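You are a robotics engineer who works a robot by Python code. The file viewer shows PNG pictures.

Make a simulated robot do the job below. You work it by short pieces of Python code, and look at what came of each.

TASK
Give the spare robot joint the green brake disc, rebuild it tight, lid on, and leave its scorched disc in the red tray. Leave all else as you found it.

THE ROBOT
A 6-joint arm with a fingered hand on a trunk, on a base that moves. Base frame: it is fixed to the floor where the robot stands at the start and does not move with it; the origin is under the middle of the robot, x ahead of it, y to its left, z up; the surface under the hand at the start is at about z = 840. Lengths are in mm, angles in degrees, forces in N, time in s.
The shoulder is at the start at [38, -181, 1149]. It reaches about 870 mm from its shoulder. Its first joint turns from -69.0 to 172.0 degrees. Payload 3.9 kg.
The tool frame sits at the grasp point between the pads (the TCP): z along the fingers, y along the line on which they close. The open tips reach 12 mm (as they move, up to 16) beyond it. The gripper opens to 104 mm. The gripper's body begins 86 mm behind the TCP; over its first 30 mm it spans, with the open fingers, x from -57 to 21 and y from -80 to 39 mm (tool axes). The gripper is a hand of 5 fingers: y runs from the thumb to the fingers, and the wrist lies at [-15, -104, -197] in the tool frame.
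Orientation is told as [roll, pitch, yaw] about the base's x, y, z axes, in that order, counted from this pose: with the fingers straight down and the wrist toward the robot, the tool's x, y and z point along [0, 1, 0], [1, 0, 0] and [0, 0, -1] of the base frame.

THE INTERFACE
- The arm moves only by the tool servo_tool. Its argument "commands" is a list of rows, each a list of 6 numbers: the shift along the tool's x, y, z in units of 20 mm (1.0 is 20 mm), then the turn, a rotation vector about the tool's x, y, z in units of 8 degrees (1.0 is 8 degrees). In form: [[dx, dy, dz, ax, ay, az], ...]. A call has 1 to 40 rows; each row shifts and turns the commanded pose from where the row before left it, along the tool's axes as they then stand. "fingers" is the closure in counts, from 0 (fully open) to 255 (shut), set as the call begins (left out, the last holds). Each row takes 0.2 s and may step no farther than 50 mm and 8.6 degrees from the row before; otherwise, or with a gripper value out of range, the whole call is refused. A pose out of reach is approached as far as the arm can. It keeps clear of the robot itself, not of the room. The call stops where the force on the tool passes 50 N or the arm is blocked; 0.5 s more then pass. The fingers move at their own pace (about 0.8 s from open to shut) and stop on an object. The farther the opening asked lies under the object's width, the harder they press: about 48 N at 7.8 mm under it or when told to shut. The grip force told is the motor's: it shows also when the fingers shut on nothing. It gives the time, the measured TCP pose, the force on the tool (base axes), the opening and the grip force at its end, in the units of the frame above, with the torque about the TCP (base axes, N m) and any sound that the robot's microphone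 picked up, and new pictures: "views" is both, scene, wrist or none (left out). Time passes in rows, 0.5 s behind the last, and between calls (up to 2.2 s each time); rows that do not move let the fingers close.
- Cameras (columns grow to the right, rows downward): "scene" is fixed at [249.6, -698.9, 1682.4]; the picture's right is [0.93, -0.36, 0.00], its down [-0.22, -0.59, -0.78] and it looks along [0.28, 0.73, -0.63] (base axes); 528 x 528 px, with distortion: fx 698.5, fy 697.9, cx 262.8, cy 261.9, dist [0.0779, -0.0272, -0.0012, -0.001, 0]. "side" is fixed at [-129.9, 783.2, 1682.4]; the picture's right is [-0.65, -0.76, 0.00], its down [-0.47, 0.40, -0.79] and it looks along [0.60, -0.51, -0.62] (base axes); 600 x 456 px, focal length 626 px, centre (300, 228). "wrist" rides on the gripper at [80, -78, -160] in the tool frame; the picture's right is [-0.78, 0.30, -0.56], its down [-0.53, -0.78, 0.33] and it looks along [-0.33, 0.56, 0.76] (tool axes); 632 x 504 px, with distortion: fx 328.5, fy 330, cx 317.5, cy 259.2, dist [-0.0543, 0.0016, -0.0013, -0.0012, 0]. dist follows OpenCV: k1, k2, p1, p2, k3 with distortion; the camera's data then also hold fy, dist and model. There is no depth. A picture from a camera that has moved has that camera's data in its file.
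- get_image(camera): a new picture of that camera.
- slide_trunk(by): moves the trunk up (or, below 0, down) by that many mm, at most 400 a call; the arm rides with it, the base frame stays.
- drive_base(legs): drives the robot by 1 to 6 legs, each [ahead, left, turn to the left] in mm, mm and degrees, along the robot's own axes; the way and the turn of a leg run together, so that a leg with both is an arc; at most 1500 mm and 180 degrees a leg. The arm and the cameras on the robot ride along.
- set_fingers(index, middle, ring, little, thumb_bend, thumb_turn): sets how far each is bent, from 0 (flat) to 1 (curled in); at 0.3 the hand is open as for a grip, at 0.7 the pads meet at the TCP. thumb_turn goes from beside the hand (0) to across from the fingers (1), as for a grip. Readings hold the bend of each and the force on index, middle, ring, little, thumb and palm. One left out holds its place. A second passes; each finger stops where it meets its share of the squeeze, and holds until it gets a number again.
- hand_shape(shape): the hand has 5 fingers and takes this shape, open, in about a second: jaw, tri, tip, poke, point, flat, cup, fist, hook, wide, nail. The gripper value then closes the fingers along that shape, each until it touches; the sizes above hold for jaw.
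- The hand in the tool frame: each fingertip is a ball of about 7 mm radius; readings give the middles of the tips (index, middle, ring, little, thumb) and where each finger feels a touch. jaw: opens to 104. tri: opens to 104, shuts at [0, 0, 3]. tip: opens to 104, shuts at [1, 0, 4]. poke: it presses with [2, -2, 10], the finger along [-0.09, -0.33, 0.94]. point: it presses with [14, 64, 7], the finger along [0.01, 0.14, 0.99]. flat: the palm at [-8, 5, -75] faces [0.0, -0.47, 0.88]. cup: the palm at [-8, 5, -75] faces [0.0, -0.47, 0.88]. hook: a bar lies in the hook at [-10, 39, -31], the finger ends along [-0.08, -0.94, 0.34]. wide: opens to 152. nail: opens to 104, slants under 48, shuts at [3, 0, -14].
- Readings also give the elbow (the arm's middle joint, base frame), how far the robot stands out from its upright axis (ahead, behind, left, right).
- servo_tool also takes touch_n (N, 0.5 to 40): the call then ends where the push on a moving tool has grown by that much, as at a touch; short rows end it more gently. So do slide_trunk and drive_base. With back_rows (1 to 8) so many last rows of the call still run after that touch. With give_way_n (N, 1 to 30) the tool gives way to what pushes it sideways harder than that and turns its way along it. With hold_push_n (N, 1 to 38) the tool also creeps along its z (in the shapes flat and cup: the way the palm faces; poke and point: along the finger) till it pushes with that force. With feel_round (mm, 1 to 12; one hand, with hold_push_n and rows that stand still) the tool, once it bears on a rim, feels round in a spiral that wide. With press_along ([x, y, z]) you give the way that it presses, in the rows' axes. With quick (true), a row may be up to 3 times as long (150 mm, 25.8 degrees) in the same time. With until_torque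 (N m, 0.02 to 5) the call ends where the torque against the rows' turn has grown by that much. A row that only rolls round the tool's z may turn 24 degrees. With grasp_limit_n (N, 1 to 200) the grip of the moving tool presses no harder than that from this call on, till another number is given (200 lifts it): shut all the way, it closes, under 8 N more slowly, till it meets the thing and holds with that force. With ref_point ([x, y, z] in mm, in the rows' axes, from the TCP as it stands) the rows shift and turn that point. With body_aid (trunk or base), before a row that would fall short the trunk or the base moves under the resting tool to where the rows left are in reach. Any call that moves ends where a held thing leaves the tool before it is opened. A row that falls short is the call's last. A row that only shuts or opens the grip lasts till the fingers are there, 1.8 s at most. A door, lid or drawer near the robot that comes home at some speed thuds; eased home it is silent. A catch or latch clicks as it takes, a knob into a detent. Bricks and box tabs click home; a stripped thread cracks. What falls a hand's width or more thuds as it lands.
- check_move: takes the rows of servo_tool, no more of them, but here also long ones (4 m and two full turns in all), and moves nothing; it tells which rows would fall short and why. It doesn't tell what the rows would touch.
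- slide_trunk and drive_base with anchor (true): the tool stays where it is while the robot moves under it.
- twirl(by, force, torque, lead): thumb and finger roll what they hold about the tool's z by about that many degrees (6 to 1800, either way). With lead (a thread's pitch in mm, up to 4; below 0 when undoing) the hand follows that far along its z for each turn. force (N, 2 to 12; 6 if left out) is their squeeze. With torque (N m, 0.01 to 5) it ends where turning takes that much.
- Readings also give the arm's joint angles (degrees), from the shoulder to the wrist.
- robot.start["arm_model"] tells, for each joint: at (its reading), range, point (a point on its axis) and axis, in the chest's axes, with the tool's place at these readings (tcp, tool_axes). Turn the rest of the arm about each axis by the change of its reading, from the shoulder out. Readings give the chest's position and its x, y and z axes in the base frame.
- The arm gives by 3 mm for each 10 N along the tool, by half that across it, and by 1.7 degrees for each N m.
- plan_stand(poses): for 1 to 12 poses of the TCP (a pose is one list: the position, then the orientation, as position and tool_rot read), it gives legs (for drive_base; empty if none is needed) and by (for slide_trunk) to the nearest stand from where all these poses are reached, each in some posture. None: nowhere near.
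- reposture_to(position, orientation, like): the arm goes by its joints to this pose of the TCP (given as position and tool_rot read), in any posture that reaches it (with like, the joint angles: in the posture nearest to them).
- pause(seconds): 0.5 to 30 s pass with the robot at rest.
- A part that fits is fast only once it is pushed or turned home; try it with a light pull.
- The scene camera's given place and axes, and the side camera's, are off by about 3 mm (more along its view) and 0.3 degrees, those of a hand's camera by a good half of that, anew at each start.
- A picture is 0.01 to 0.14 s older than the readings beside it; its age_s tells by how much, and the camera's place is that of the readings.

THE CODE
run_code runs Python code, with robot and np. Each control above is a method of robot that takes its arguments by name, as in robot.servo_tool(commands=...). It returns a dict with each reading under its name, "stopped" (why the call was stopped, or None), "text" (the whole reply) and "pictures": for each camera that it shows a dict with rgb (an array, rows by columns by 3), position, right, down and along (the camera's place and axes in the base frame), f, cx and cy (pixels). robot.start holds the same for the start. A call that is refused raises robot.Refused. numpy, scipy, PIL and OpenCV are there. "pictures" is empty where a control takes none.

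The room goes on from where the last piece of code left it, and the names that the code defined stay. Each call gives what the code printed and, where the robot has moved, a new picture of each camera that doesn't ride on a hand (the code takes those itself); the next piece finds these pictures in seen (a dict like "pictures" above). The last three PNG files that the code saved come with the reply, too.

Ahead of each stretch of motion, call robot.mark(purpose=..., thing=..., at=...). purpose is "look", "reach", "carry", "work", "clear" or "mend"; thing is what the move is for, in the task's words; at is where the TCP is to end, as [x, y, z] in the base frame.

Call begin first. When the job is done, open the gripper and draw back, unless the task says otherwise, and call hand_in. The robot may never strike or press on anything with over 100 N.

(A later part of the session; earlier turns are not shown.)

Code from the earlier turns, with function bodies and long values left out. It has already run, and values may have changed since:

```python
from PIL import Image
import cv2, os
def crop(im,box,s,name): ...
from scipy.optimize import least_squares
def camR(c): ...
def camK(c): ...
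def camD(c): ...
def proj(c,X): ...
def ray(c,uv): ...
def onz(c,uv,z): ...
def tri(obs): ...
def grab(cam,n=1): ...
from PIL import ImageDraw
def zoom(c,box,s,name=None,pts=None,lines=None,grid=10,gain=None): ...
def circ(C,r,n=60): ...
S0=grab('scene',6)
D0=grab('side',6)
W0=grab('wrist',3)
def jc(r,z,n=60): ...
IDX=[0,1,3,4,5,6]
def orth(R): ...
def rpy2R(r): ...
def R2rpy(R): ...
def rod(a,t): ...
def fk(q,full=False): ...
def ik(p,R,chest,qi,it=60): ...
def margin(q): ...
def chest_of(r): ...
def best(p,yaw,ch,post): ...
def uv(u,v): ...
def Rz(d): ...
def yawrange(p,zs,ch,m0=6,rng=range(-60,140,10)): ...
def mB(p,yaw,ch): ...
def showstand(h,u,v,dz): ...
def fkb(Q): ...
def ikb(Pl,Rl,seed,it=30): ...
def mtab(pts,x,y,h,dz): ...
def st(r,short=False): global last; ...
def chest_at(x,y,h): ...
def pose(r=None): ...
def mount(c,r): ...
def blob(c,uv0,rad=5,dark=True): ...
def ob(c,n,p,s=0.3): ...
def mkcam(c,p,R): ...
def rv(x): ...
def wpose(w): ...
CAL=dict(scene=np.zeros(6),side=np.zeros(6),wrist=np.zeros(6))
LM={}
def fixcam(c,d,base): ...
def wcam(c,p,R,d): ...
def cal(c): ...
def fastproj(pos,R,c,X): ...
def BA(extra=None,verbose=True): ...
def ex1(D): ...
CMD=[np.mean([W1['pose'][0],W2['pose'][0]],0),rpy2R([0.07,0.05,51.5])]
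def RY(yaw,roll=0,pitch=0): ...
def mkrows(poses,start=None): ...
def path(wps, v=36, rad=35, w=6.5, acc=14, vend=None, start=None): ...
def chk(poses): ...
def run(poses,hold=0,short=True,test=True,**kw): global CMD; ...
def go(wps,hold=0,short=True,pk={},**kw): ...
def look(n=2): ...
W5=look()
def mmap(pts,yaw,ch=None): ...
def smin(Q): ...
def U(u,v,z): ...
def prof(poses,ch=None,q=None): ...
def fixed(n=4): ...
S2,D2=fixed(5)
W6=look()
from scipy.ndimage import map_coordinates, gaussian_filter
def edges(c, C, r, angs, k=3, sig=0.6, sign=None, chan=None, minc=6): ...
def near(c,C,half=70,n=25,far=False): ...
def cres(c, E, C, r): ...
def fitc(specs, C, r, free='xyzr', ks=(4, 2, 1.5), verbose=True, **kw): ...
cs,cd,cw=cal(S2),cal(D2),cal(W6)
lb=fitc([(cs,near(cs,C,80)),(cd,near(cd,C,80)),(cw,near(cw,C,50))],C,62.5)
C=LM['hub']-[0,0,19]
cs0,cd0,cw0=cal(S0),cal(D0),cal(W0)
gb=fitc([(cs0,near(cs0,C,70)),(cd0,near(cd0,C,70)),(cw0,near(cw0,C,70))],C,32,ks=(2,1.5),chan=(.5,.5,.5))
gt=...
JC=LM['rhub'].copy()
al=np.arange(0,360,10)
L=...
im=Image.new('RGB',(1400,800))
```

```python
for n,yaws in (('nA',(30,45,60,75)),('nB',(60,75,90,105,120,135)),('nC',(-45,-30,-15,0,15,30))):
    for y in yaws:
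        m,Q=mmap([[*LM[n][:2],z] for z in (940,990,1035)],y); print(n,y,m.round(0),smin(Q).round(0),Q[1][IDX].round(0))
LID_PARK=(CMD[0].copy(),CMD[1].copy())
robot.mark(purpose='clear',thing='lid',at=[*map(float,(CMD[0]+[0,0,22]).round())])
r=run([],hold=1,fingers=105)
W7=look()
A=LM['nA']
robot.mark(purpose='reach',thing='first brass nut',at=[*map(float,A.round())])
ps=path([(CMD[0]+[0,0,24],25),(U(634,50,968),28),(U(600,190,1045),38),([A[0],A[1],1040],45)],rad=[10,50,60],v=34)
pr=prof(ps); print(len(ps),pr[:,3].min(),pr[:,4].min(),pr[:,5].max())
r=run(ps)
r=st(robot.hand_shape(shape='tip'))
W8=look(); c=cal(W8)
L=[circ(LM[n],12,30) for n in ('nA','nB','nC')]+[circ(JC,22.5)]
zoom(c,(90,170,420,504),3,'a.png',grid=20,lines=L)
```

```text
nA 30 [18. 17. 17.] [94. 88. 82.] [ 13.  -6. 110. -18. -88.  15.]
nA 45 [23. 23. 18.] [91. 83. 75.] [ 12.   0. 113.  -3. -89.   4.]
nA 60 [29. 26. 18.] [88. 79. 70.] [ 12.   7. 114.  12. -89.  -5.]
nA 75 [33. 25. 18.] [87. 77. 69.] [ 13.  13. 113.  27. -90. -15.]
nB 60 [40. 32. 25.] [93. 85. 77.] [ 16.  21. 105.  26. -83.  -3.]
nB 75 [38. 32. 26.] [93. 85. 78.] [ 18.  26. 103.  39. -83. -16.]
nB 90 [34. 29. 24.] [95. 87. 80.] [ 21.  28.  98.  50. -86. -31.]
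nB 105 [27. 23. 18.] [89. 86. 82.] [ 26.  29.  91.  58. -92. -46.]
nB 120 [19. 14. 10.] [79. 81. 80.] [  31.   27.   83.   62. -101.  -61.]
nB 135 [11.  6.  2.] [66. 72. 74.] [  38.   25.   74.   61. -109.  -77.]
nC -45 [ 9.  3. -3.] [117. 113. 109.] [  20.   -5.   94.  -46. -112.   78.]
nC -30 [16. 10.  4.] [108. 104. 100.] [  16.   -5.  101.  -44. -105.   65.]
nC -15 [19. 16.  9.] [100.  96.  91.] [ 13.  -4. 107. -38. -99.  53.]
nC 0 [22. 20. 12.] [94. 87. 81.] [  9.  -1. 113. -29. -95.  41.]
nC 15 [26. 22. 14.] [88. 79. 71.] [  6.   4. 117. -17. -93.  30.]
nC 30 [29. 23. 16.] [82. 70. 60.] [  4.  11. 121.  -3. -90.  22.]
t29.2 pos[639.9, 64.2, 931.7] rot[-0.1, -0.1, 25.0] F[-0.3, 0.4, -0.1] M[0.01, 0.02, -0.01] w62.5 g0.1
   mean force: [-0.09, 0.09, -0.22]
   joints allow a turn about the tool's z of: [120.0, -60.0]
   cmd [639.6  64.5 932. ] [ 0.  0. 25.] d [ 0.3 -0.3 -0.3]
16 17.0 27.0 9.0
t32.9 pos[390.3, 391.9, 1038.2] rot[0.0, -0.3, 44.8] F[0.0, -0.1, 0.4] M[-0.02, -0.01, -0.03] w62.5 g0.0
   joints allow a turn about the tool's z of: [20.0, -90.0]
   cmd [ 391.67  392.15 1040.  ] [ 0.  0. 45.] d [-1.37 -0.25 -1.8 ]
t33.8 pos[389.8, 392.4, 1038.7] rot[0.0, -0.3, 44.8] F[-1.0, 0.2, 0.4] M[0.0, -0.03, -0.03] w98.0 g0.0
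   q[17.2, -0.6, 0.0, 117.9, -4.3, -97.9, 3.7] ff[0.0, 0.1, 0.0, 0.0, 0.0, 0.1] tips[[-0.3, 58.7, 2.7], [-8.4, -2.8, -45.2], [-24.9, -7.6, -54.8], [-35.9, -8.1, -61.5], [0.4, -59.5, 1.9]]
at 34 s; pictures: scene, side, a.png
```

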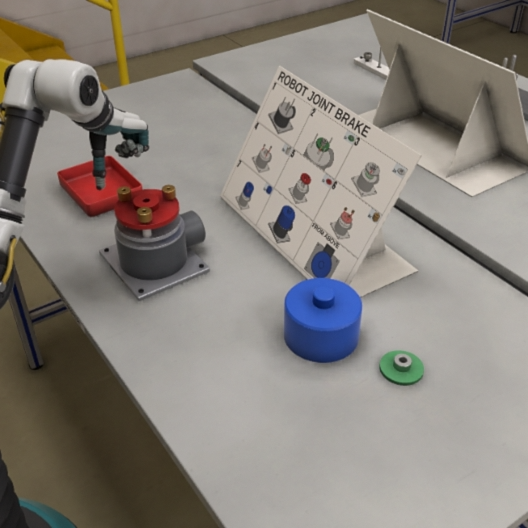

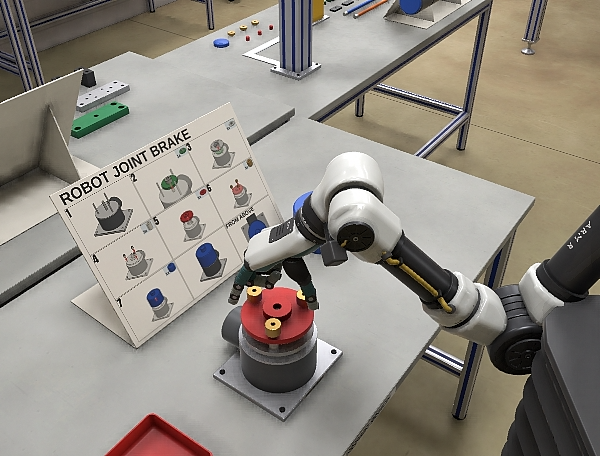

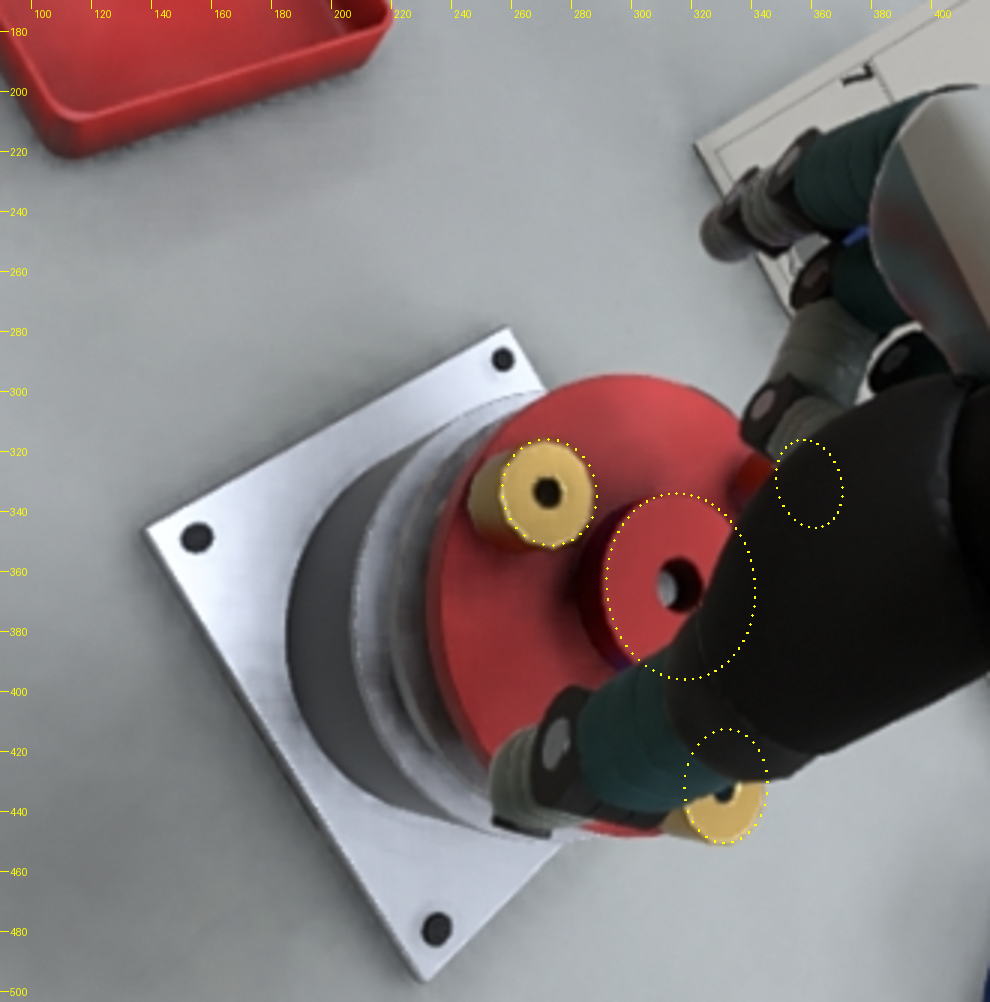

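```python
def addobs(w,names,rad=None,s=.15):
    c=cal(w)
    for n in names:
        p=proj(c,LM[n])[0]; d=np.linalg.norm(LM[n]-c['position']); rr=int(round((5.7 if n[0]=='s' else 3.7)*330/d*1.15+2.5))
        b=blob(w,p,rad or rr); ob(w,n,b,s); print('  obs',n,b,b-p)
addobs(W8,['s-+','s--','s++','nA'])
addobs(W5,['s-+','s--'])
def ex2(D):
    z=[D[n][2] for n in ('s-+','s--','s+-','s++')]
    c=(D['s-+']+D['s+-'])/2; c2=(D['s--']+D['s++'])/2; N=np.array([D[n] for n in ('nA','nB','nC')]); m=N.mean(0)
    sd=np.linalg.norm(N-np.roll(N,1,0),axis=1)
    return np.r_[np.diff(z)/.1,(c-c2)[:2]/.1,(c-D['knob'])[:2]/.7,(m-c)[:2]/.2,(m-D['rhub'])[:2]/.5,np.diff(sd)/.2,np.diff(N[:,2])/.2]
BA(ex2)
def fv(wd): return int(round(255*(1-wd/104)))
A=LM['nA']
CMD[0]=np.array([390.8,392.2,1039.3])
r=go([([A[0],A[1],1012],45),([A[0],A[1],A[2]-4.5],45)],pk=dict(v=18,acc=8,vend=4),hold=2,fingers=fv(40),short=False)
W9=look(); c=cal(W9)
def tips(r=None):
    r=r or last; p,R=pose(r); return p+np.array(r['fingertips'])@R.T
zoom(c,(250,255,370,375),8,'a.png',lines=[circ(A,12,30)],pts=tips())
```

```text
obs s-+ [155.24 348.84] [-0.81  0.07]
  obs s-- [235.03 479.29] [-1.  -0.1]
  obs s++ [257.23 289.42] [-0.62 -0.19]
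  obs nA [272.04 333.81] [-1.14  0.5 ]
  obs s-+ [114.78 311.52] [-0.18 -0.75]
  obs s-- [184.94 462.75] [-0.36 -1.28]
cost 14.879198302019425 n 46
{'scene': array([-1.57,  2.24, -0.11, -0.12,  0.17,  0.04]), 'side': array([-1.62, -1.32,  2.49, -0.03, -0.01,  0.03]), 'wrist': array([-1.39,  2.2 ,  0.94,  0.11, -0.12,  0.18])} sd wrist [1.23 1.23 1.49 0.1  0.1  0.1 ]
  s-+ [344.86 415.66 853.23] +- [1.29 1.21 1.9 ]
  s-- [379.29 273.95 853.24] +- [1.32 1.19 1.89]
  s+- [501.49 303.67 853.26] +- [1.51 1.31 1.89]
  s++ [467.02 445.39 853.27] +- [1.5  1.33 1.9 ]
  knob [ 423.32  359.78 1021.66] +- [1.39 1.27 1.75]
  hub [729.3  -51.8  863.71] +- [1.99 1.49 2.09]
  ibl [615.49 519.67 854.08] +- [1.92 1.62 2.24]
  ibr [694.97 125.93 853.51] +- [1.94 1.54 2.06]
  tl [ 756.82  557.15 1107.58] +- [2.37 1.93 1.94]
  tr [ 841.49  145.2  1105.74] +- [2.4  2.07 2.02]
  nA [391.7  392.6  993.15] +- [1.34 1.25 1.7 ]
  nB [467.75 370.29 993.13] +- [1.47 1.32 1.7 ]
  nC [410.36 315.6  993.13] +- [1.37 1.24 1.7 ]
  rhub [423.42 359.53 984.8 ] +- [1.4  1.29 1.75]
t35.7 pos[392.9, 392.7, 988.3] rot[0.0, -0.2, 45.1] F[-0.4, 0.0, 0.5] M[0.0, -0.01, 0.02] w38.7 g0.1
   mean force: [-0.32, 0.22, 0.3]
   joints allow a turn about the tool's z of: [20.0, -90.0]
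   q[12.1, -0.2, 0.0, 113.6, -3.5, -88.6, 4.2] ff[0.1, 0.0, 0.1, 0.0, 0.1, 0.0] tips[[0.2, 26.4, 4.0], [-8.5, -3.8, -47.0], [-24.9, -7.6, -54.8], [-35.9, -8.1, -61.5], [-0.2, -28.6, 2.7]]
   cmd [391.7  392.6  988.65] [ 0.  0. 45.] d [ 1.2   0.1  -0.35]
at 36 s; pictures: scene, side, a.png
```

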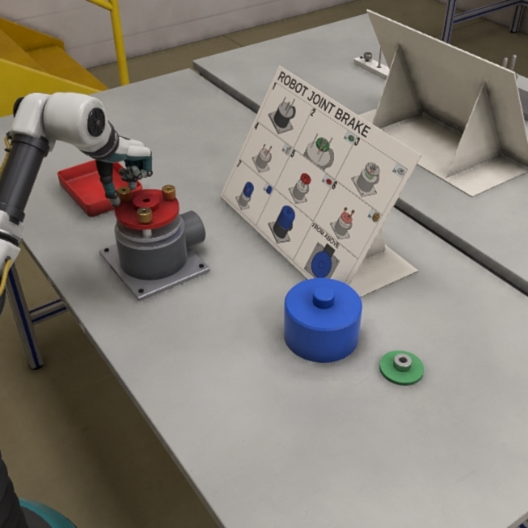

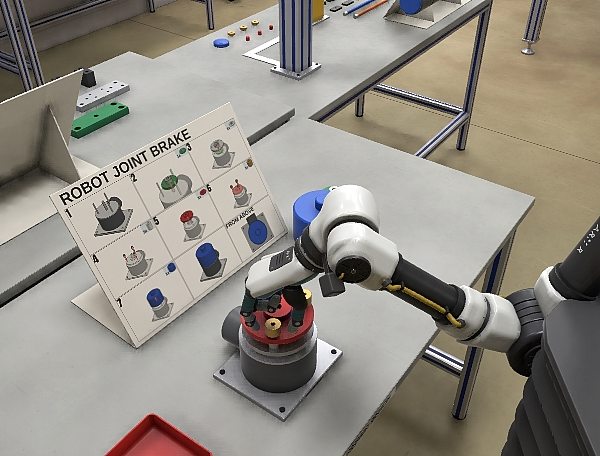

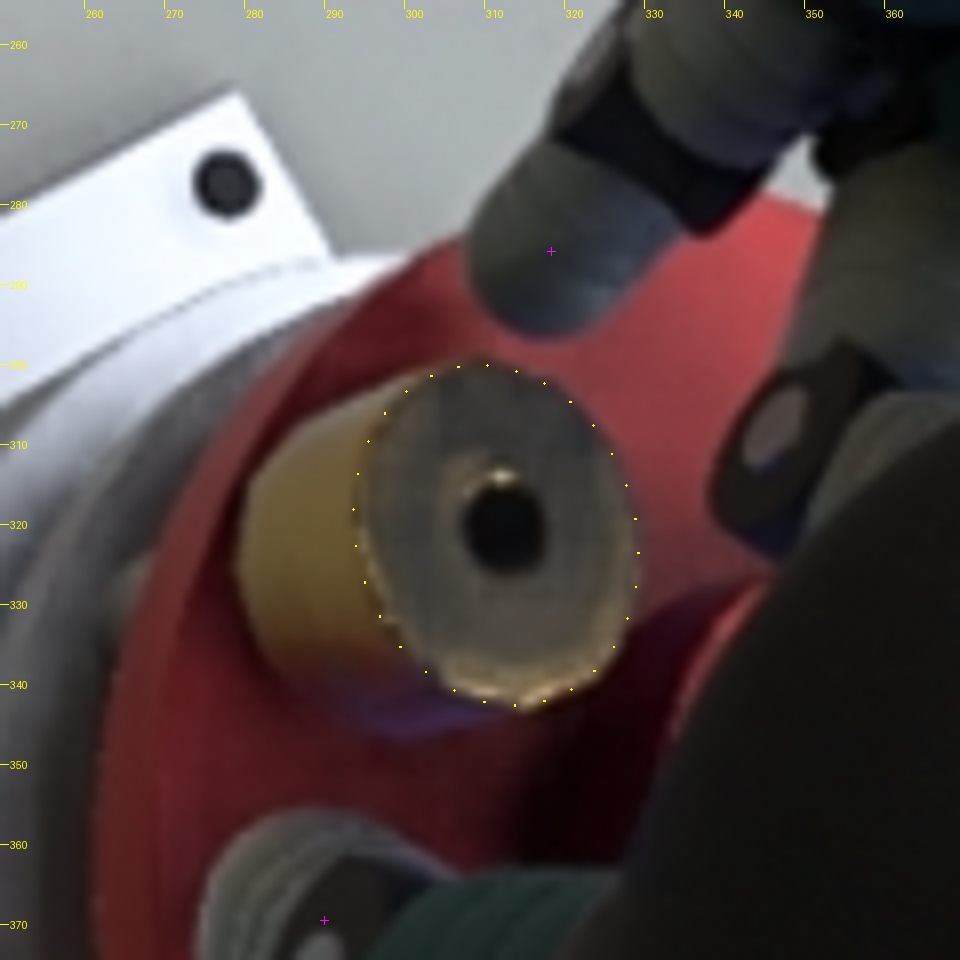

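```python
addobs(W9,['s-+','s--','s++']); ob(W9,'nA',blob(W9,(312.5,320.3),8),.4)
robot.mark(purpose='work',thing='first brass nut',at=[*map(float,(CMD[0]+[0,0,8]).round())])
r=st(robot.twirl(by=-360,force=8,torque=0.8,lead=-1.0)); print(r['text'])
W10=look(); c=cal(W10)
zoom(c,(250,255,370,375),8,'a.png',lines=[circ(A,12,30)],pts=tips())
```

```text
obs s-+ [165.49 341.59] [ 0.05 -0.37]
Traceback (most recent call last):
  File "code33", line 2, in <module>
    addobs(W9,['s-+','s--','s++']); ob(W9,'nA',blob(W9,(312.5,320.3),8),.4)
    ~~~~~~^^^^^^^^^^^^^^^^^^^^^^^^
  File "code32", line 6, in addobs
    b=blob(w,p,rad or rr); ob(w,n,b,s); print('  obs',n,b,b-p)
  File "code18", line 5, in blob
    yy,xx=np.mgrid[int(v)-rad-3:int(v)+rad+4,int(u)-rad-3:int(u)+rad+4]; pa=g[yy,xx]; d=np.hypot(xx-u,yy-v)
                                                                            ~^^^^^^^
IndexError: index 504 is out of bounds for axis 0 with size 504
at 36 s; pictures: none, as the robot has not moved
```

```python
def addobs(w,names,rad=None,s=.15):
    c=cal(w)
    for n in names:
        p=proj(c,LM[n])[0]; d=np.linalg.norm(LM[n]-c['position']); rr=int(round((5.7 if n[0]=='s' else 3.7)*330/d*1.15+2.5))
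        try:
            b=blob(w,p,rad or rr)
            if np.all(np.isfinite(b)) and np.linalg.norm(b-p)<4: ob(w,n,b,s); print('  obs',n,b,b-p)
            else: print('  skip',n)
        except Exception as e: print('  skip',n)
addobs(W9,['s++']); ob(W9,'nA',blob(W9,(312.5,320.3),8),.4)
robot.mark(purpose='work',thing='first brass nut',at=[*map(float,(CMD[0]+[0,0,8]).round())])
r=st(robot.twirl(by=-360,force=8,torque=0.8,lead=-1.0)); print(r['text'])
W10=look(); c=cal(W10)
zoom(c,(250,255,370,375),8,'a.png',lines=[circ(A,12,30)],pts=tips())
```

```text
obs s++ [278.43 277.24] [ 0.72 -0.68]
t95.9 pos[394.8, 393.0, 995.1] rot[0.4, 0.0, 106.4] F[-0.1, 0.2, -0.2] M[0.03, 0.0, 0.01] w24.8 g0.1
   mean force: [0.13, -0.18, -0.27]
   fingers rolled: -360.0
   strokes: 6
   q[20.2, 21.0, 0.0, 105.2, 51.6, -97.4, -39.1] ff[0.1, 0.0, 0.0, 0.1, 0.2, 0.0] tips[[-0.3, 21.4, 3.6], [-8.2, -2.6, -59.4], [-25.2, -5.2, -65.5], [-37.1, -5.3, -70.1], [-0.8, -18.1, 2.8]]
clock: 95.9
position: [394.8, 393.0, 995.1]
tool_rot: [0.4, 0.0, 106.4]
ft_force: [-0.1, 0.2, -0.2]
mean force: [0.13, -0.18, -0.27]
moment: [0.03, 0.0, 0.01]
grip_width: 24.8
grip_force: 0.1
shape: tip
bend: [0.59, 1.0, 1.0, 1.0, 0.62, 1.0]
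finger forces: [0.1, 0.0, 0.0, 0.1, 0.2, 0.0]
fingertips: [[-0.3, 21.4, 3.6], [-8.2, -2.6, -59.4], [-25.2, -5.2, -65.5], [-37.1, -5.3, -70.1], [-0.8, -18.1, 2.8]]
joint angles: [20.2, 21.0, 0.0, 105.2, 51.6, -97.4, -39.1]
elbow: [226.1, 98.3, 1069.6]
trunk travel left (down, up): [-452.0, 5.0]
robot x, y, heading: [-91.7, 176.2, 50.5]
stands out: [543.0, 309.0, 286.0, 389.0]
chest position: [-110.9, 152.9, 1349.8]
chest axes: [[0.636, 0.7717, -0.0011], [-0.7717, 0.636, 0.0028], [0.0028, -0.0009, 1.0]]
fingers rolled: -360.0
strokes: 6
at 96 s; pictures: scene, side, a.png
```

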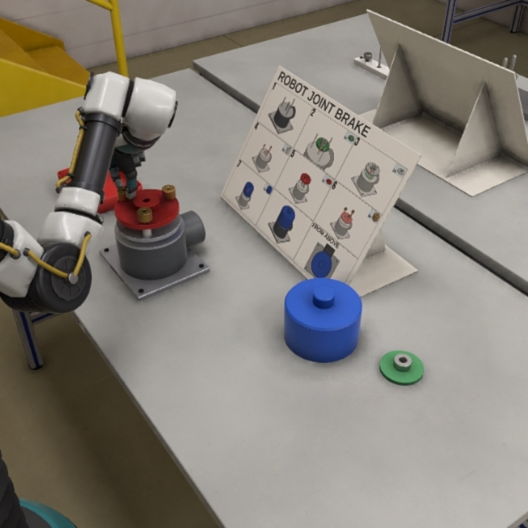

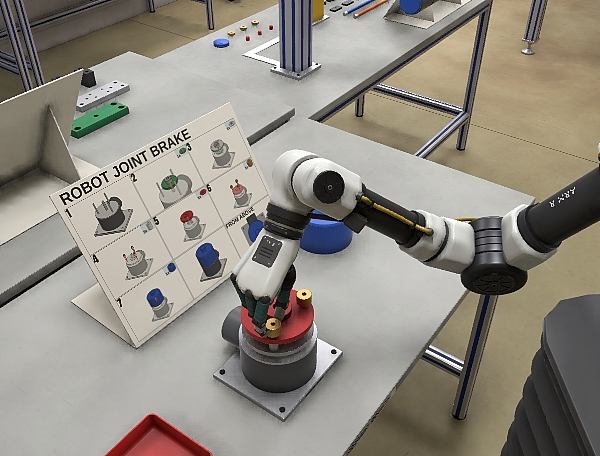

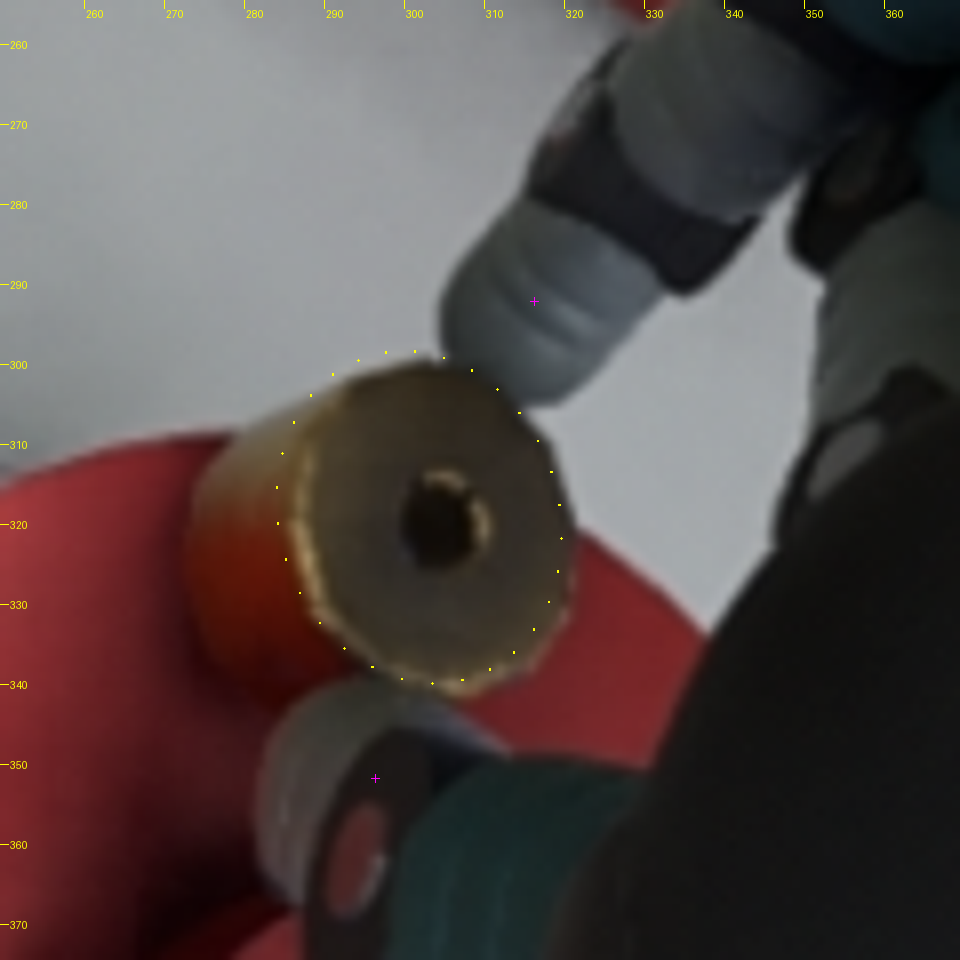

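```python
S3,D3=fixed(5); cs3,cd3=cal(S3),cal(D3)
print('side',blob(D2,(272.5,323.4),4),blob(D3,(272.5,322.8),4), 'per mm',proj(cd3,A+[0,0,1])-proj(cd3,A))
im=Image.new('RGB',(1200,1200))
for i,(c_,b) in enumerate(((cal(D2),(252,308,292,348)),(cd3,(252,308,292,348)),(cal(S2),(104,175,144,215)),(cs3,(104,175,144,215)))): im.paste(zoom(c_,b,15),((i%2)*600,(i//2)*600))
im.save('a.png')
zoom(cal(W10),(0,100,500,504),2,'b.png',grid=50,pts=[LM[n] for n in ('s-+','s--','s++','s+-','nB','nC')])
```

```text
side [272.51 323.78] [273.24 323.43] per mm [[-0.02 -0.46]]
at 96 s; pictures: a.png, b.png
```

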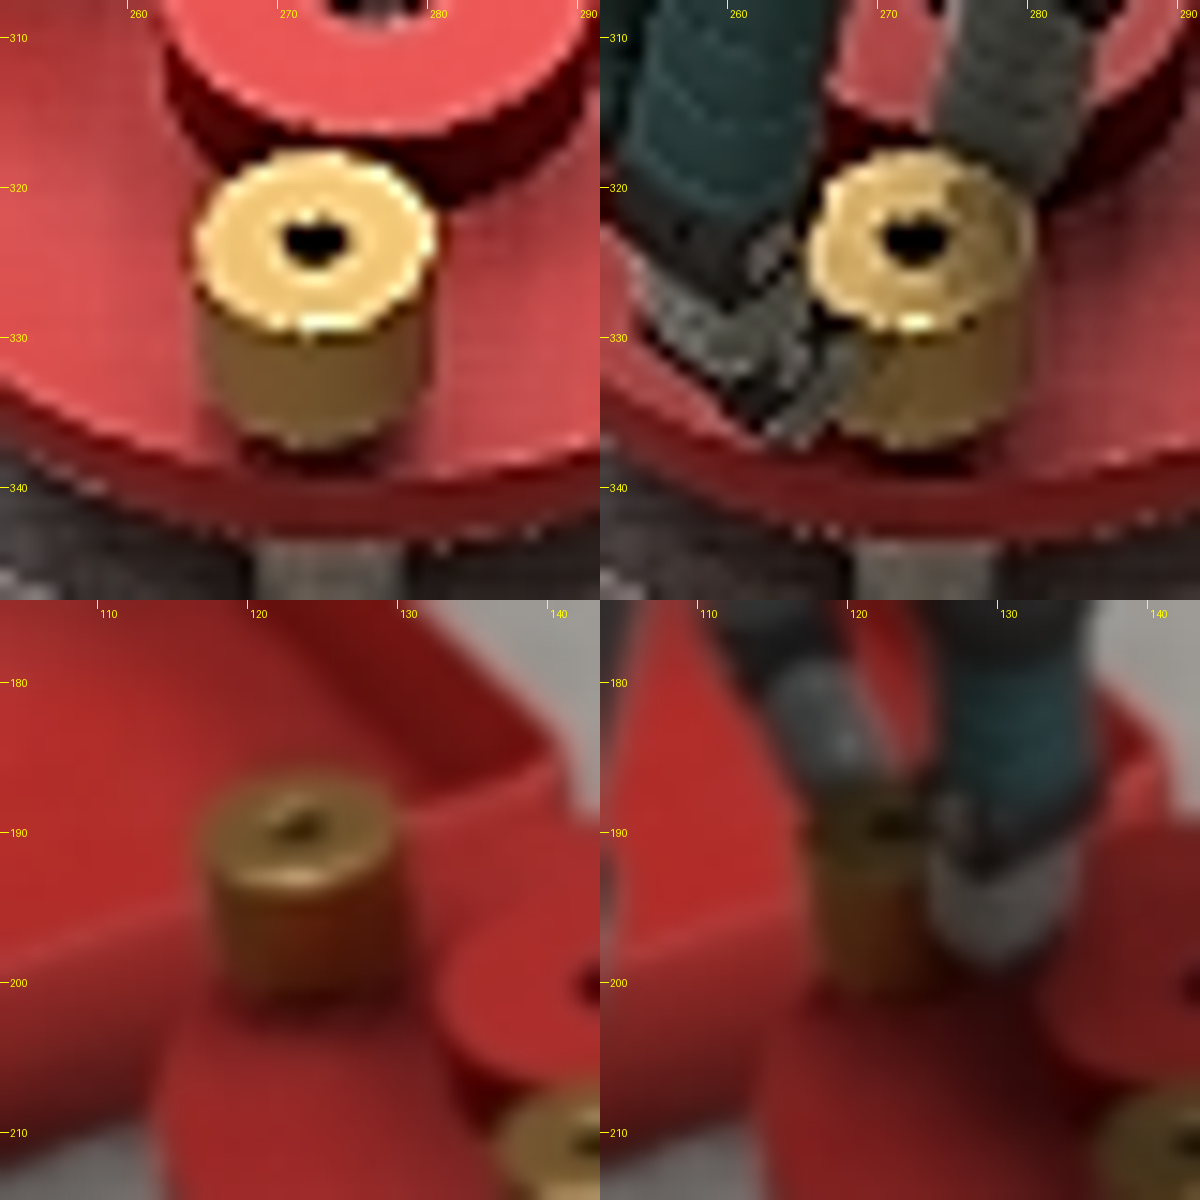

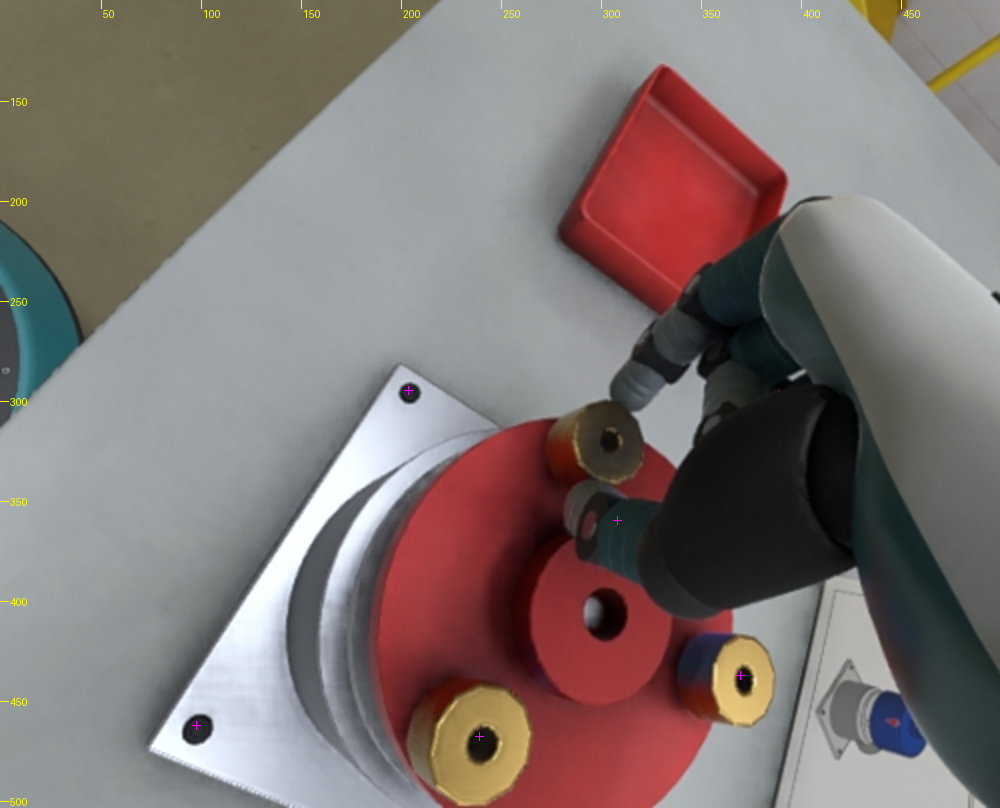

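```python
addobs(W10,['s-+','s--'])
c=cal(W10)
for n in ('nB','nC'):
    x=fitc([(c,al)],LM[n],11.8,free='xyr',ks=(3,1.5)); p=proj(c,x[:3])[0]; print(n,p,blob(W10,p,8)); ob(W10,n,p,.4)
x=fitc([(c,np.arange(150,350,8))],LM['rhub'],6.5,free='xyr',ks=(3,1.5)); print(proj(c,x[:3]))
ob(W10,'rhub',proj(c,x[:3])[0],.5)
BA(ex2)
c=cal(W10); A=LM['nA']
print('A now',fitc([(c,np.arange(-60,120,8))],A+[0,0,1],11.8,free='z',ks=(3,1.5)), fitc([(c,al)],A+[0,0,1],11.8,free='xyr',ks=(2,1.5)))
c9=cal(W9); print('A before',fitc([(c9,al)],A,11.8,free='xyr',ks=(2,1.5)))
im=Image.new('RGB',(1200,1200))
for i,(n,dz) in enumerate((('nA',0),('nB',0),('nC',0),('rhub',0))):
    p=proj(c,LM[n])[0]; im.paste(zoom(c,(p[0]-42,p[1]-37,p[0]+33,p[1]+38),8,lines=[circ(LM[n],11.8 if n[0]=='n' else 22.5,36),circ(LM[n],3.3 if n[0]=='n' else 6.5,18),circ(LM[n]-[0,0,20 if n[0]=='n' else 12],11.8 if n[0]=='n' else 22.5,36)]),((i%2)*600,(i//2)*600))
im.save('a.png'); print(W10['pose'][0])
```

```text
obs s-+ [204.42 296.14] [0.69 1.29]
  obs s-- [ 98.35 464.18] [0.71 1.72]
  fit [469.34 370.39 993.13  11.81] med|res| 0.29 n 34
nB [371.5  438.59] [371.6  439.93]
  fit [411.84 314.84 993.13  11.56] med|res| 0.26 n 34
nC [240.52 471.47] [240.77 471.77]
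  fit [424.79 359.03 984.8    6.98] med|res| 0.09 n 25
[[302.45 406.26]]
cost 20.28786357944724 n 54
{'scene': array([-1.35,  1.71,  0.32, -0.13,  0.15,  0.02]), 'side': array([-1.35, -0.58,  3.06, -0.02,  0.  ,  0.01]), 'wrist': array([-1.58,  3.25,  1.36,  0.11, -0.11,  0.16])} sd wrist [0.67 0.63 1.54 0.09 0.09 0.09]
  s-+ [345.69 416.36 852.88] +- [0.54 0.55 1.8 ]
  s-- [380.09 274.63 852.89] +- [0.56 0.54 1.8 ]
  s+- [502.51 304.36 852.91] +- [0.68 0.63 1.8 ]
  s++ [468.12 446.14 852.93] +- [0.67 0.63 1.81]
  knob [ 424.14  360.44 1021.43] +- [0.66 0.61 1.73]
  hub [730.41 -51.7  863.29] +- [1.27 0.9  2.03]
  ibl [616.61 520.45 853.7 ] +- [1.09 0.97 2.17]
  ibr [696.1  126.38 852.98] +- [1.12 0.95 2.  ]
  tl [ 758.16  557.9  1107.34] +- [1.67 1.3  1.96]
  tr [ 842.79  145.51 1105.62] +- [1.71 1.6  2.04]
  nA [392.38 393.21 993.06] +- [0.58 0.58 1.66]
  nB [468.72 371.2  993.01] +- [0.63 0.62 1.65]
  nC [411.39 316.05 992.97] +- [0.6  0.58 1.66]
  rhub [424.33 360.13 984.58] +- [0.62 0.62 1.7 ]
  fit [392.38 393.21 994.24  11.8 ] med|res| 0.32 n 23
  fit [392.21 393.25 994.06  11.94] med|res| 0.28 n 35
A now [392.38 393.21 994.24  11.8 ] [392.21 393.25 994.06  11.94]
  fit [392.04 393.29 993.06  12.11] med|res| 0.24 n 34
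A before [392.04 393.29 993.06  12.11]
[394.52 392.87 994.41]
at 96 s; pictures: a.png
```

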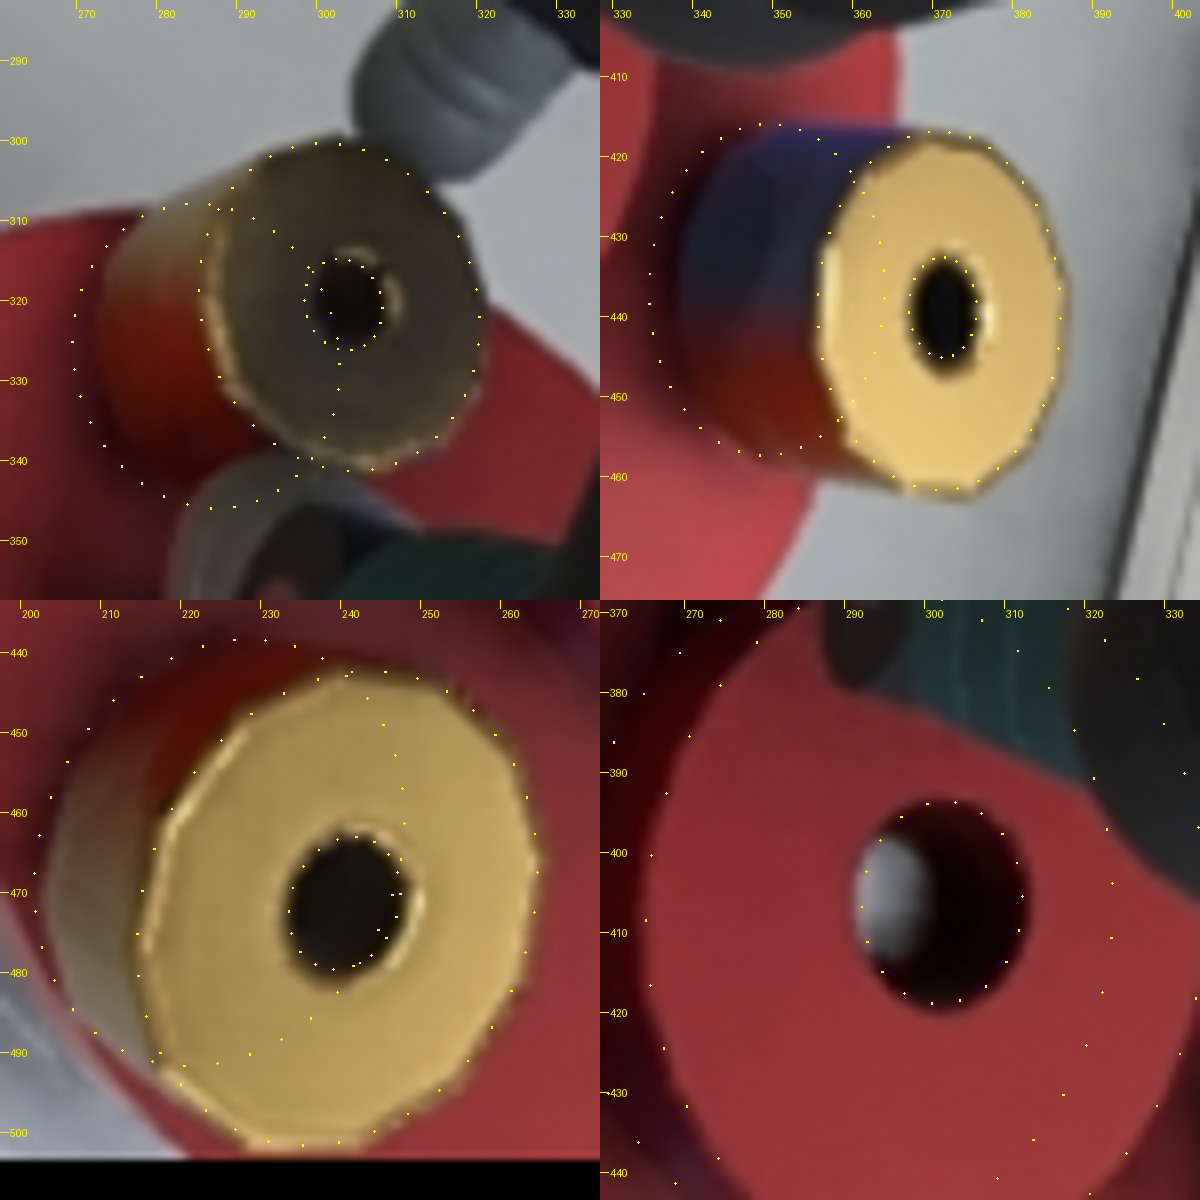

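```python
TIPOBS=[([0.2,26.4,4.0],(318,286.3)),([-0.3,21.4,3.6],(315,294.5)),([-0.3,58.7,2.7],(332.5,247.5))]
def toolcam(d=None):
    d=CAL['wrist'] if d is None else d; return wcam(W0,np.zeros(3),np.eye(3),d)
for X,p in TIPOBS: print(proj(toolcam(),X)[0]-p)
A=LM['nA']
CMD=[W10['pose'][0].copy(),W10['pose'][1].copy()]
r=go([([A[0],A[1],995],70),([A[0]+.5,A[1]+.5,990],50)],pk=dict(v=14,acc=6,w=7.5,rad=3),hold=1,fingers=fv(34),short=False)
W11=look(1)
r=st(robot.twirl(by=-1080,force=6,lead=-1.2)); print(r['text'])
W12=look(); c=cal(W12)
zoom(c,(250,255,370,375),8,'a.png',lines=[circ(A,12,30)],pts=tips())
```

```text
[-1.48  0.47]
[ 0.08 -0.79]
[-0.08 -0.28]
t98.2 pos[391.9, 392.6, 990.7] rot[0.1, -0.2, 50.2] F[0.2, 0.4, 0.0] M[0.01, 0.01, 0.0] w35.1 g0.1
   joints allow a turn about the tool's z of: [30.0, -90.0]
   q[12.0, 2.2, 0.0, 114.3, 1.7, -89.0, 1.2] ff[0.0, 0.0, 0.0, 0.0, 0.0, 0.1] tips[[0.2, 23.3, 4.5], [-9.0, -4.5, -47.8], [-25.3, -5.9, -55.6], [-35.7, -8.3, -61.6], [-0.6, -24.9, 2.8]]
   cmd [392.88 393.71 990.  ] [ 0.  0. 50.] d [-0.98 -1.11  0.7 ]
t149.4 pos[393.5, 388.5, 1003.9] rot[0.1, 0.0, 61.6] F[-0.3, -0.5, 1.0] M[0.03, -0.01, 0.02] w15.6 g4.1 STOP:the grip shut on nothing
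   mean force: [0.58, 0.77, 1.61]
   touch: [[0.7, 17.3, 10.2], None, None, None, [2.9, -8.4, 11.1]]
   fingers rolled: -190.0
   strokes: 3
   q[12.8, 8.4, 0.0, 116.6, 14.3, -92.2, -4.9] ff[0.9, 0.0, 0.0, 0.0, 0.4, 0.1] tips[[1.1, 15.7, 2.7], [-9.1, -4.2, -55.1], [-25.5, -6.0, -61.9], [-36.5, -6.8, -67.2], [1.5, -6.1, 1.3]]
clock: 149.4
position: [393.5, 388.5, 1003.9]
tool_rot: [0.1, 0.0, 61.6]
ft_force: [-0.3, -0.5, 1.0]
mean force: [0.58, 0.77, 1.61]
moment: [0.03, -0.01, 0.02]
grip_width: 15.6
grip_force: 4.1
shape: tip
bend: [0.63, 0.98, 1.0, 1.0, 0.74, 1.0]
finger forces: [0.9, 0.0, 0.0, 0.0, 0.4, 0.1]
fingertips: [[1.1, 15.7, 2.7], [-9.1, -4.2, -55.1], [-25.5, -6.0, -61.9], [-36.5, -6.8, -67.2], [1.5, -6.1, 1.3]]
touch: [[0.7, 17.3, 10.2], -, -, -, [2.9, -8.4, 11.1]]
joint angles: [12.8, 8.4, 0.0, 116.6, 14.3, -92.2, -4.9]
elbow: [153.4, 119.3, 1034.2]
trunk travel left (down, up): [-452.0, 5.0]
robot x, y, heading: [-91.7, 176.2, 50.5]
stands out: [519.0, 309.0, 286.0, 317.0]
chest position: [-112.0, 152.6, 1349.1]
chest axes: [[0.636, 0.7717, -0.0008], [-0.7717, 0.636, 0.0023], [0.0023, -0.0008, 1.0]]
fingers rolled: -190.0
strokes: 3
stopped: the grip shut on nothing
at 149 s; pictures: scene, side, a.png
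```

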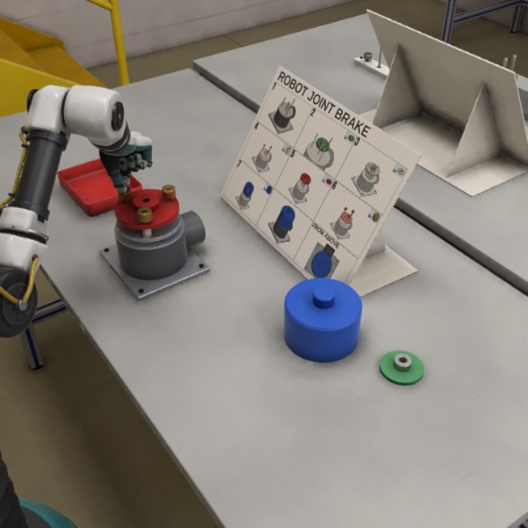

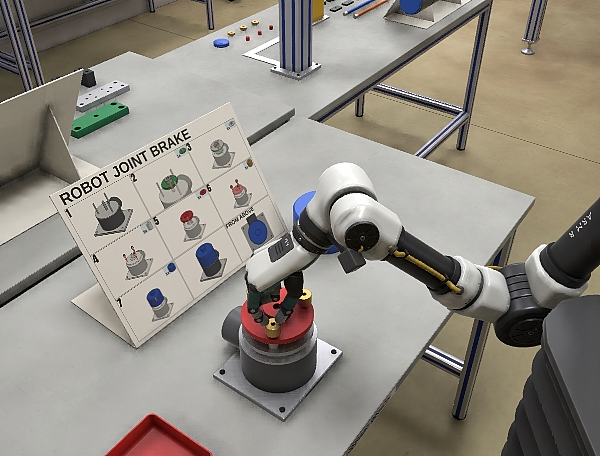

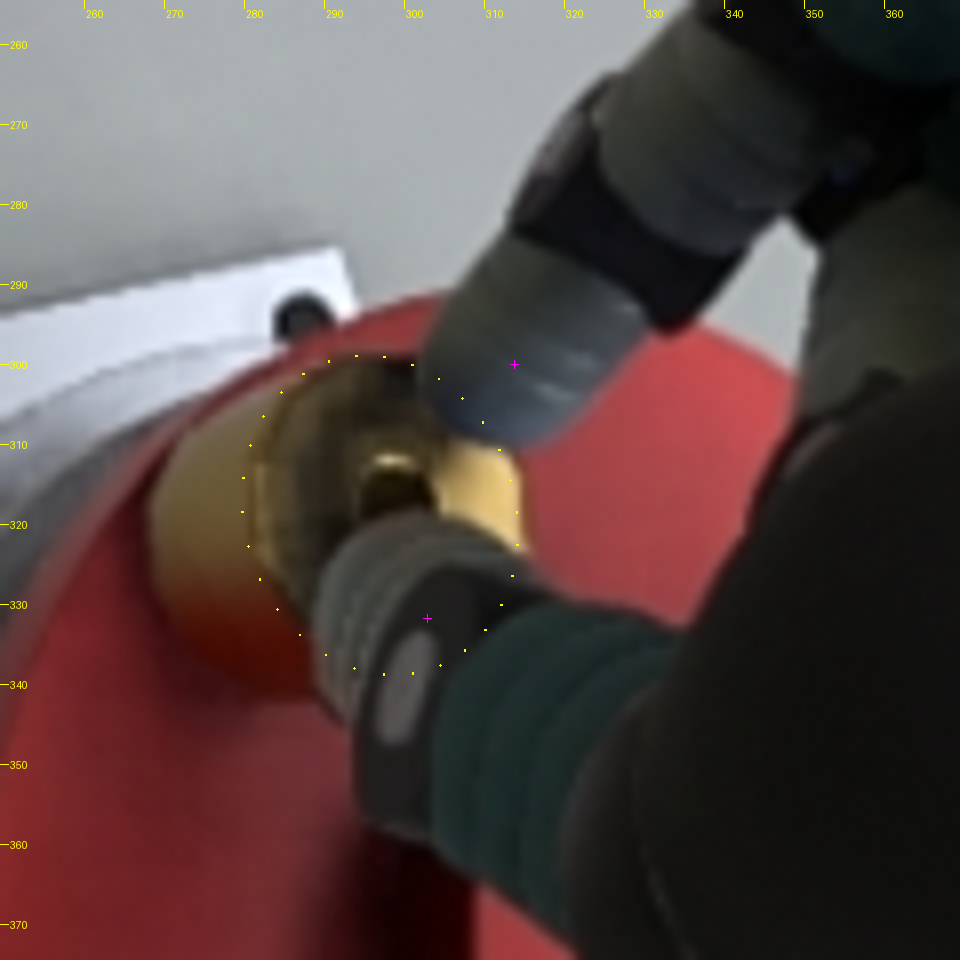

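```python
addobs(W11,['s-+']); addobs(W12,['s-+'])
S4,D4=fixed(5)
def shift(c1,c2,p,h=6):
    a=c1['rgb'].astype(np.float32).mean(2); b=c2['rgb'].astype(np.float32).mean(2); yy,xx=np.mgrid[-h:h+1,-h:h+1]
    A_=map_coordinates(a,[yy+p[1],xx+p[0]],order=3)
    def f(x): return (x[2]*map_coordinates(b,[yy+p[1]+x[1],xx+p[0]+x[0]],order=3)+x[3]-A_).ravel()
    return least_squares(f,[0,0,1,0],loss='soft_l1',f_scale=5).x[:2]
print('side bottom edge shift',shift(D2,D3,(273,336),3),shift(D2,D4,(273,336),3))
CMD=[np.array(last['position'],float),RY(61.6)]
for n,ys in (('nA',(35,25,15,5,-5,100)),('nB',(50,120,135,145,155)),('nC',(35,10,0,-15,-30,-45))):
    for y in ys:
        rr=robot.check_move(commands=mkrows([(LM[n]+[0,0,10],RY(55)),(LM[n]+[0,0,-2],RY(y))])); print(n,y,rr['text'].replace('\n',' | ')[:230])
```

```text
  obs s-+ [167.33 337.22] [0.78 1.01]
  obs s-+ [169.04 322.34] [0.67 0.04]
side bottom edge shift [0.02 0.06] [-0.03  0.05]
nA 35 every row is in reach | fingertips at the last pose, as now bent (base frame): [[404.0, 403.0, 987.0], [393.0, 384.0, 1045.0], [401.0, 369.0, 1052.0], [406.0, 360.0, 1057.0], [386.0, 391.0, 989.0]]
nA 25 every row is in reach | fingertips at the last pose, as now bent (base frame): [[405.0, 401.0, 987.0], [391.0, 383.0, 1045.0], [396.0, 368.0, 1052.0], [400.0, 358.0, 1057.0], [385.0, 392.0, 989.0]]
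nA 15 would fall short: row 2 (row 2: the arm would meet the robot's body; short by 2.0 mm and 5.0 degrees; the last pose is in reach with the trunk moved by -150.0 mm; with body_aid the robot looks for a place from which the rows are i
nA 5 would fall short: row 2 (row 2: the arm would meet the robot's body; short by 4.0 mm and 14.0 degrees; the last pose is in reach with the trunk moved by -150.0 mm; with body_aid the robot looks for a place from which the rows are 
nA -5 would fall short: row 2 (row 2: the arm would meet the robot's body; short by 5.0 mm and 25.0 degrees; another posture of the arm reaches the last pose; with body_aid the robot looks for a place from which the rows are in reach) |
nA 100 every row is in reach | fingertips at the last pose, as now bent (base frame): [[387.0, 409.0, 987.0], [401.0, 391.0, 1045.0], [417.0, 392.0, 1052.0], [428.0, 393.0, 1057.0], [391.0, 387.0, 989.0]]
nB 50 every row is in reach | fingertips at the last pose, as now bent (base frame): [[477.0, 384.0, 986.0], [472.0, 362.0, 1044.0], [483.0, 351.0, 1051.0], [491.0, 343.0, 1056.0], [463.0, 367.0, 988.0]]
nB 120 every row is in reach | fingertips at the last pose, as now bent (base frame): [[459.0, 385.0, 986.0], [477.0, 372.0, 1044.0], [492.0, 379.0, 1051.0], [502.0, 383.0, 1056.0], [470.0, 366.0, 988.0]]
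nB 135 every row is in reach | fingertips at the last pose, as now bent (base frame): [[456.0, 382.0, 986.0], [477.0, 375.0, 1044.0], [489.0, 385.0, 1051.0], [498.0, 392.0, 1056.0], [471.0, 366.0, 988.0]]
nB 145 every row is in reach | fingertips at the last pose, as now bent (base frame): [[454.0, 380.0, 986.0], [476.0, 376.0, 1044.0], [487.0, 388.0, 1051.0], [494.0, 397.0, 1056.0], [472.0, 367.0, 988.0]]
nB 155 would fall short: row 2 (row 2: joint 5 at its end (1 is at the shoulder); short by 1.0 mm and 9.0 degrees; another posture of the arm reaches the last pose; with body_aid the robot looks for a place from which the rows are in rea
nC 35 every row is in reach | fingertips at the last pose, as now bent (base frame): [[423.0, 326.0, 986.0], [412.0, 306.0, 1044.0], [420.0, 292.0, 1051.0], [425.0, 283.0, 1056.0], [405.0, 313.0, 988.0]]
nC 10 every row is in reach | fingertips at the last pose, as now bent (base frame): [[426.0, 320.0, 986.0], [408.0, 307.0, 1044.0], [409.0, 290.0, 1051.0], [410.0, 279.0, 1056.0], [404.0, 316.0, 988.0]]
nC 0 every row is in reach | fingertips at the last pose, as now bent (base frame): [[426.0, 317.0, 986.0], [406.0, 307.0, 1044.0], [404.0, 291.0, 1051.0], [403.0, 280.0, 1056.0], [404.0, 317.0, 988.0]]
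nC -15 every row is in reach | fingertips at the last pose, as now bent (base frame): [[426.0, 313.0, 986.0], [404.0, 308.0, 1044.0], [398.0, 293.0, 1051.0], [394.0, 283.0, 1056.0], [405.0, 319.0, 988.0]]
nC -30 every row is in reach | fingertips at the last pose, as now bent (base frame): [[425.0, 309.0, 986.0], [402.0, 310.0, 1044.0], [393.0, 297.0, 1051.0], [386.0, 288.0, 1056.0], [405.0, 320.0, 988.0]]
nC -45 every row is in reach | fingertips at the last pose, as now bent (base frame): [[422.0, 305.0, 986.0], [401.0, 313.0, 1044.0], [388.0, 303.0, 1051.0], [380.0, 296.0, 1056.0], [407.0, 321.0, 988.0]]
at 149 s; pictures: scene, side
```

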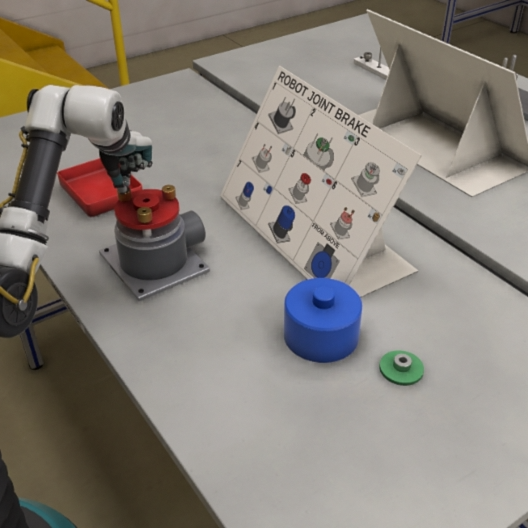

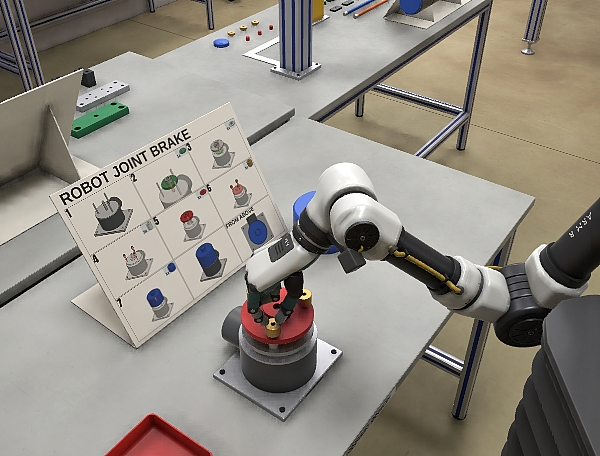

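```python
BA(ex2,verbose=False); A=LM['nA']; print(A,CAL['wrist'])
def rect(c,C,half=20,s=12,gain=1):
    n=int(2*half*s); yy,xx=np.mgrid[0:n,0:n]; X=np.c_[C[0]+(xx.ravel()+.5)/s-half,C[1]-(yy.ravel()+.5)/s+half,np.full(n*n,C[2])]
    p=proj(c,X).astype(np.float32); im=cv2.remap(c['rgb'],p[:,0].reshape(n,n),p[:,1].reshape(n,n),cv2.INTER_CUBIC)
    im=Image.fromarray((255*(im/255.)**gain).astype(np.uint8)); return im
def rmark(im,half,s,circs):
    d=ImageDraw.Draw(im)
    for (x,y,r) in circs:
        for a in np.radians(np.arange(0,360,10 if r>5 else 30)):
            u=(half+x+r*np.cos(a))*s; v=(half-y-r*np.sin(a))*s; d.ellipse([u-1,v-1,u+1,v+1],fill=(0,255,255))
    return im
im=Image.new('RGB',(1200,800))
for i,w in enumerate((W8,W9,W10,W11,W12)):
    im.paste(rmark(rect(cal(w),A,20,10,.6),20,10,[(0,0,12),(0,0,3.6)]),((i%3)*400,(i//3)*400))
im.save('a.png')
im=Image.new('RGB',(1200,600))
for i,D in enumerate((D2,D3,D4)): im.paste(zoom(D,(262,314,282,344),20),(i*400,0))
im.save('b.png')
```

```text
[392.32 393.18 993.27] [-1.4   3.24  1.26  0.11 -0.12  0.17]
at 149 s; pictures: a.png, b.png
```

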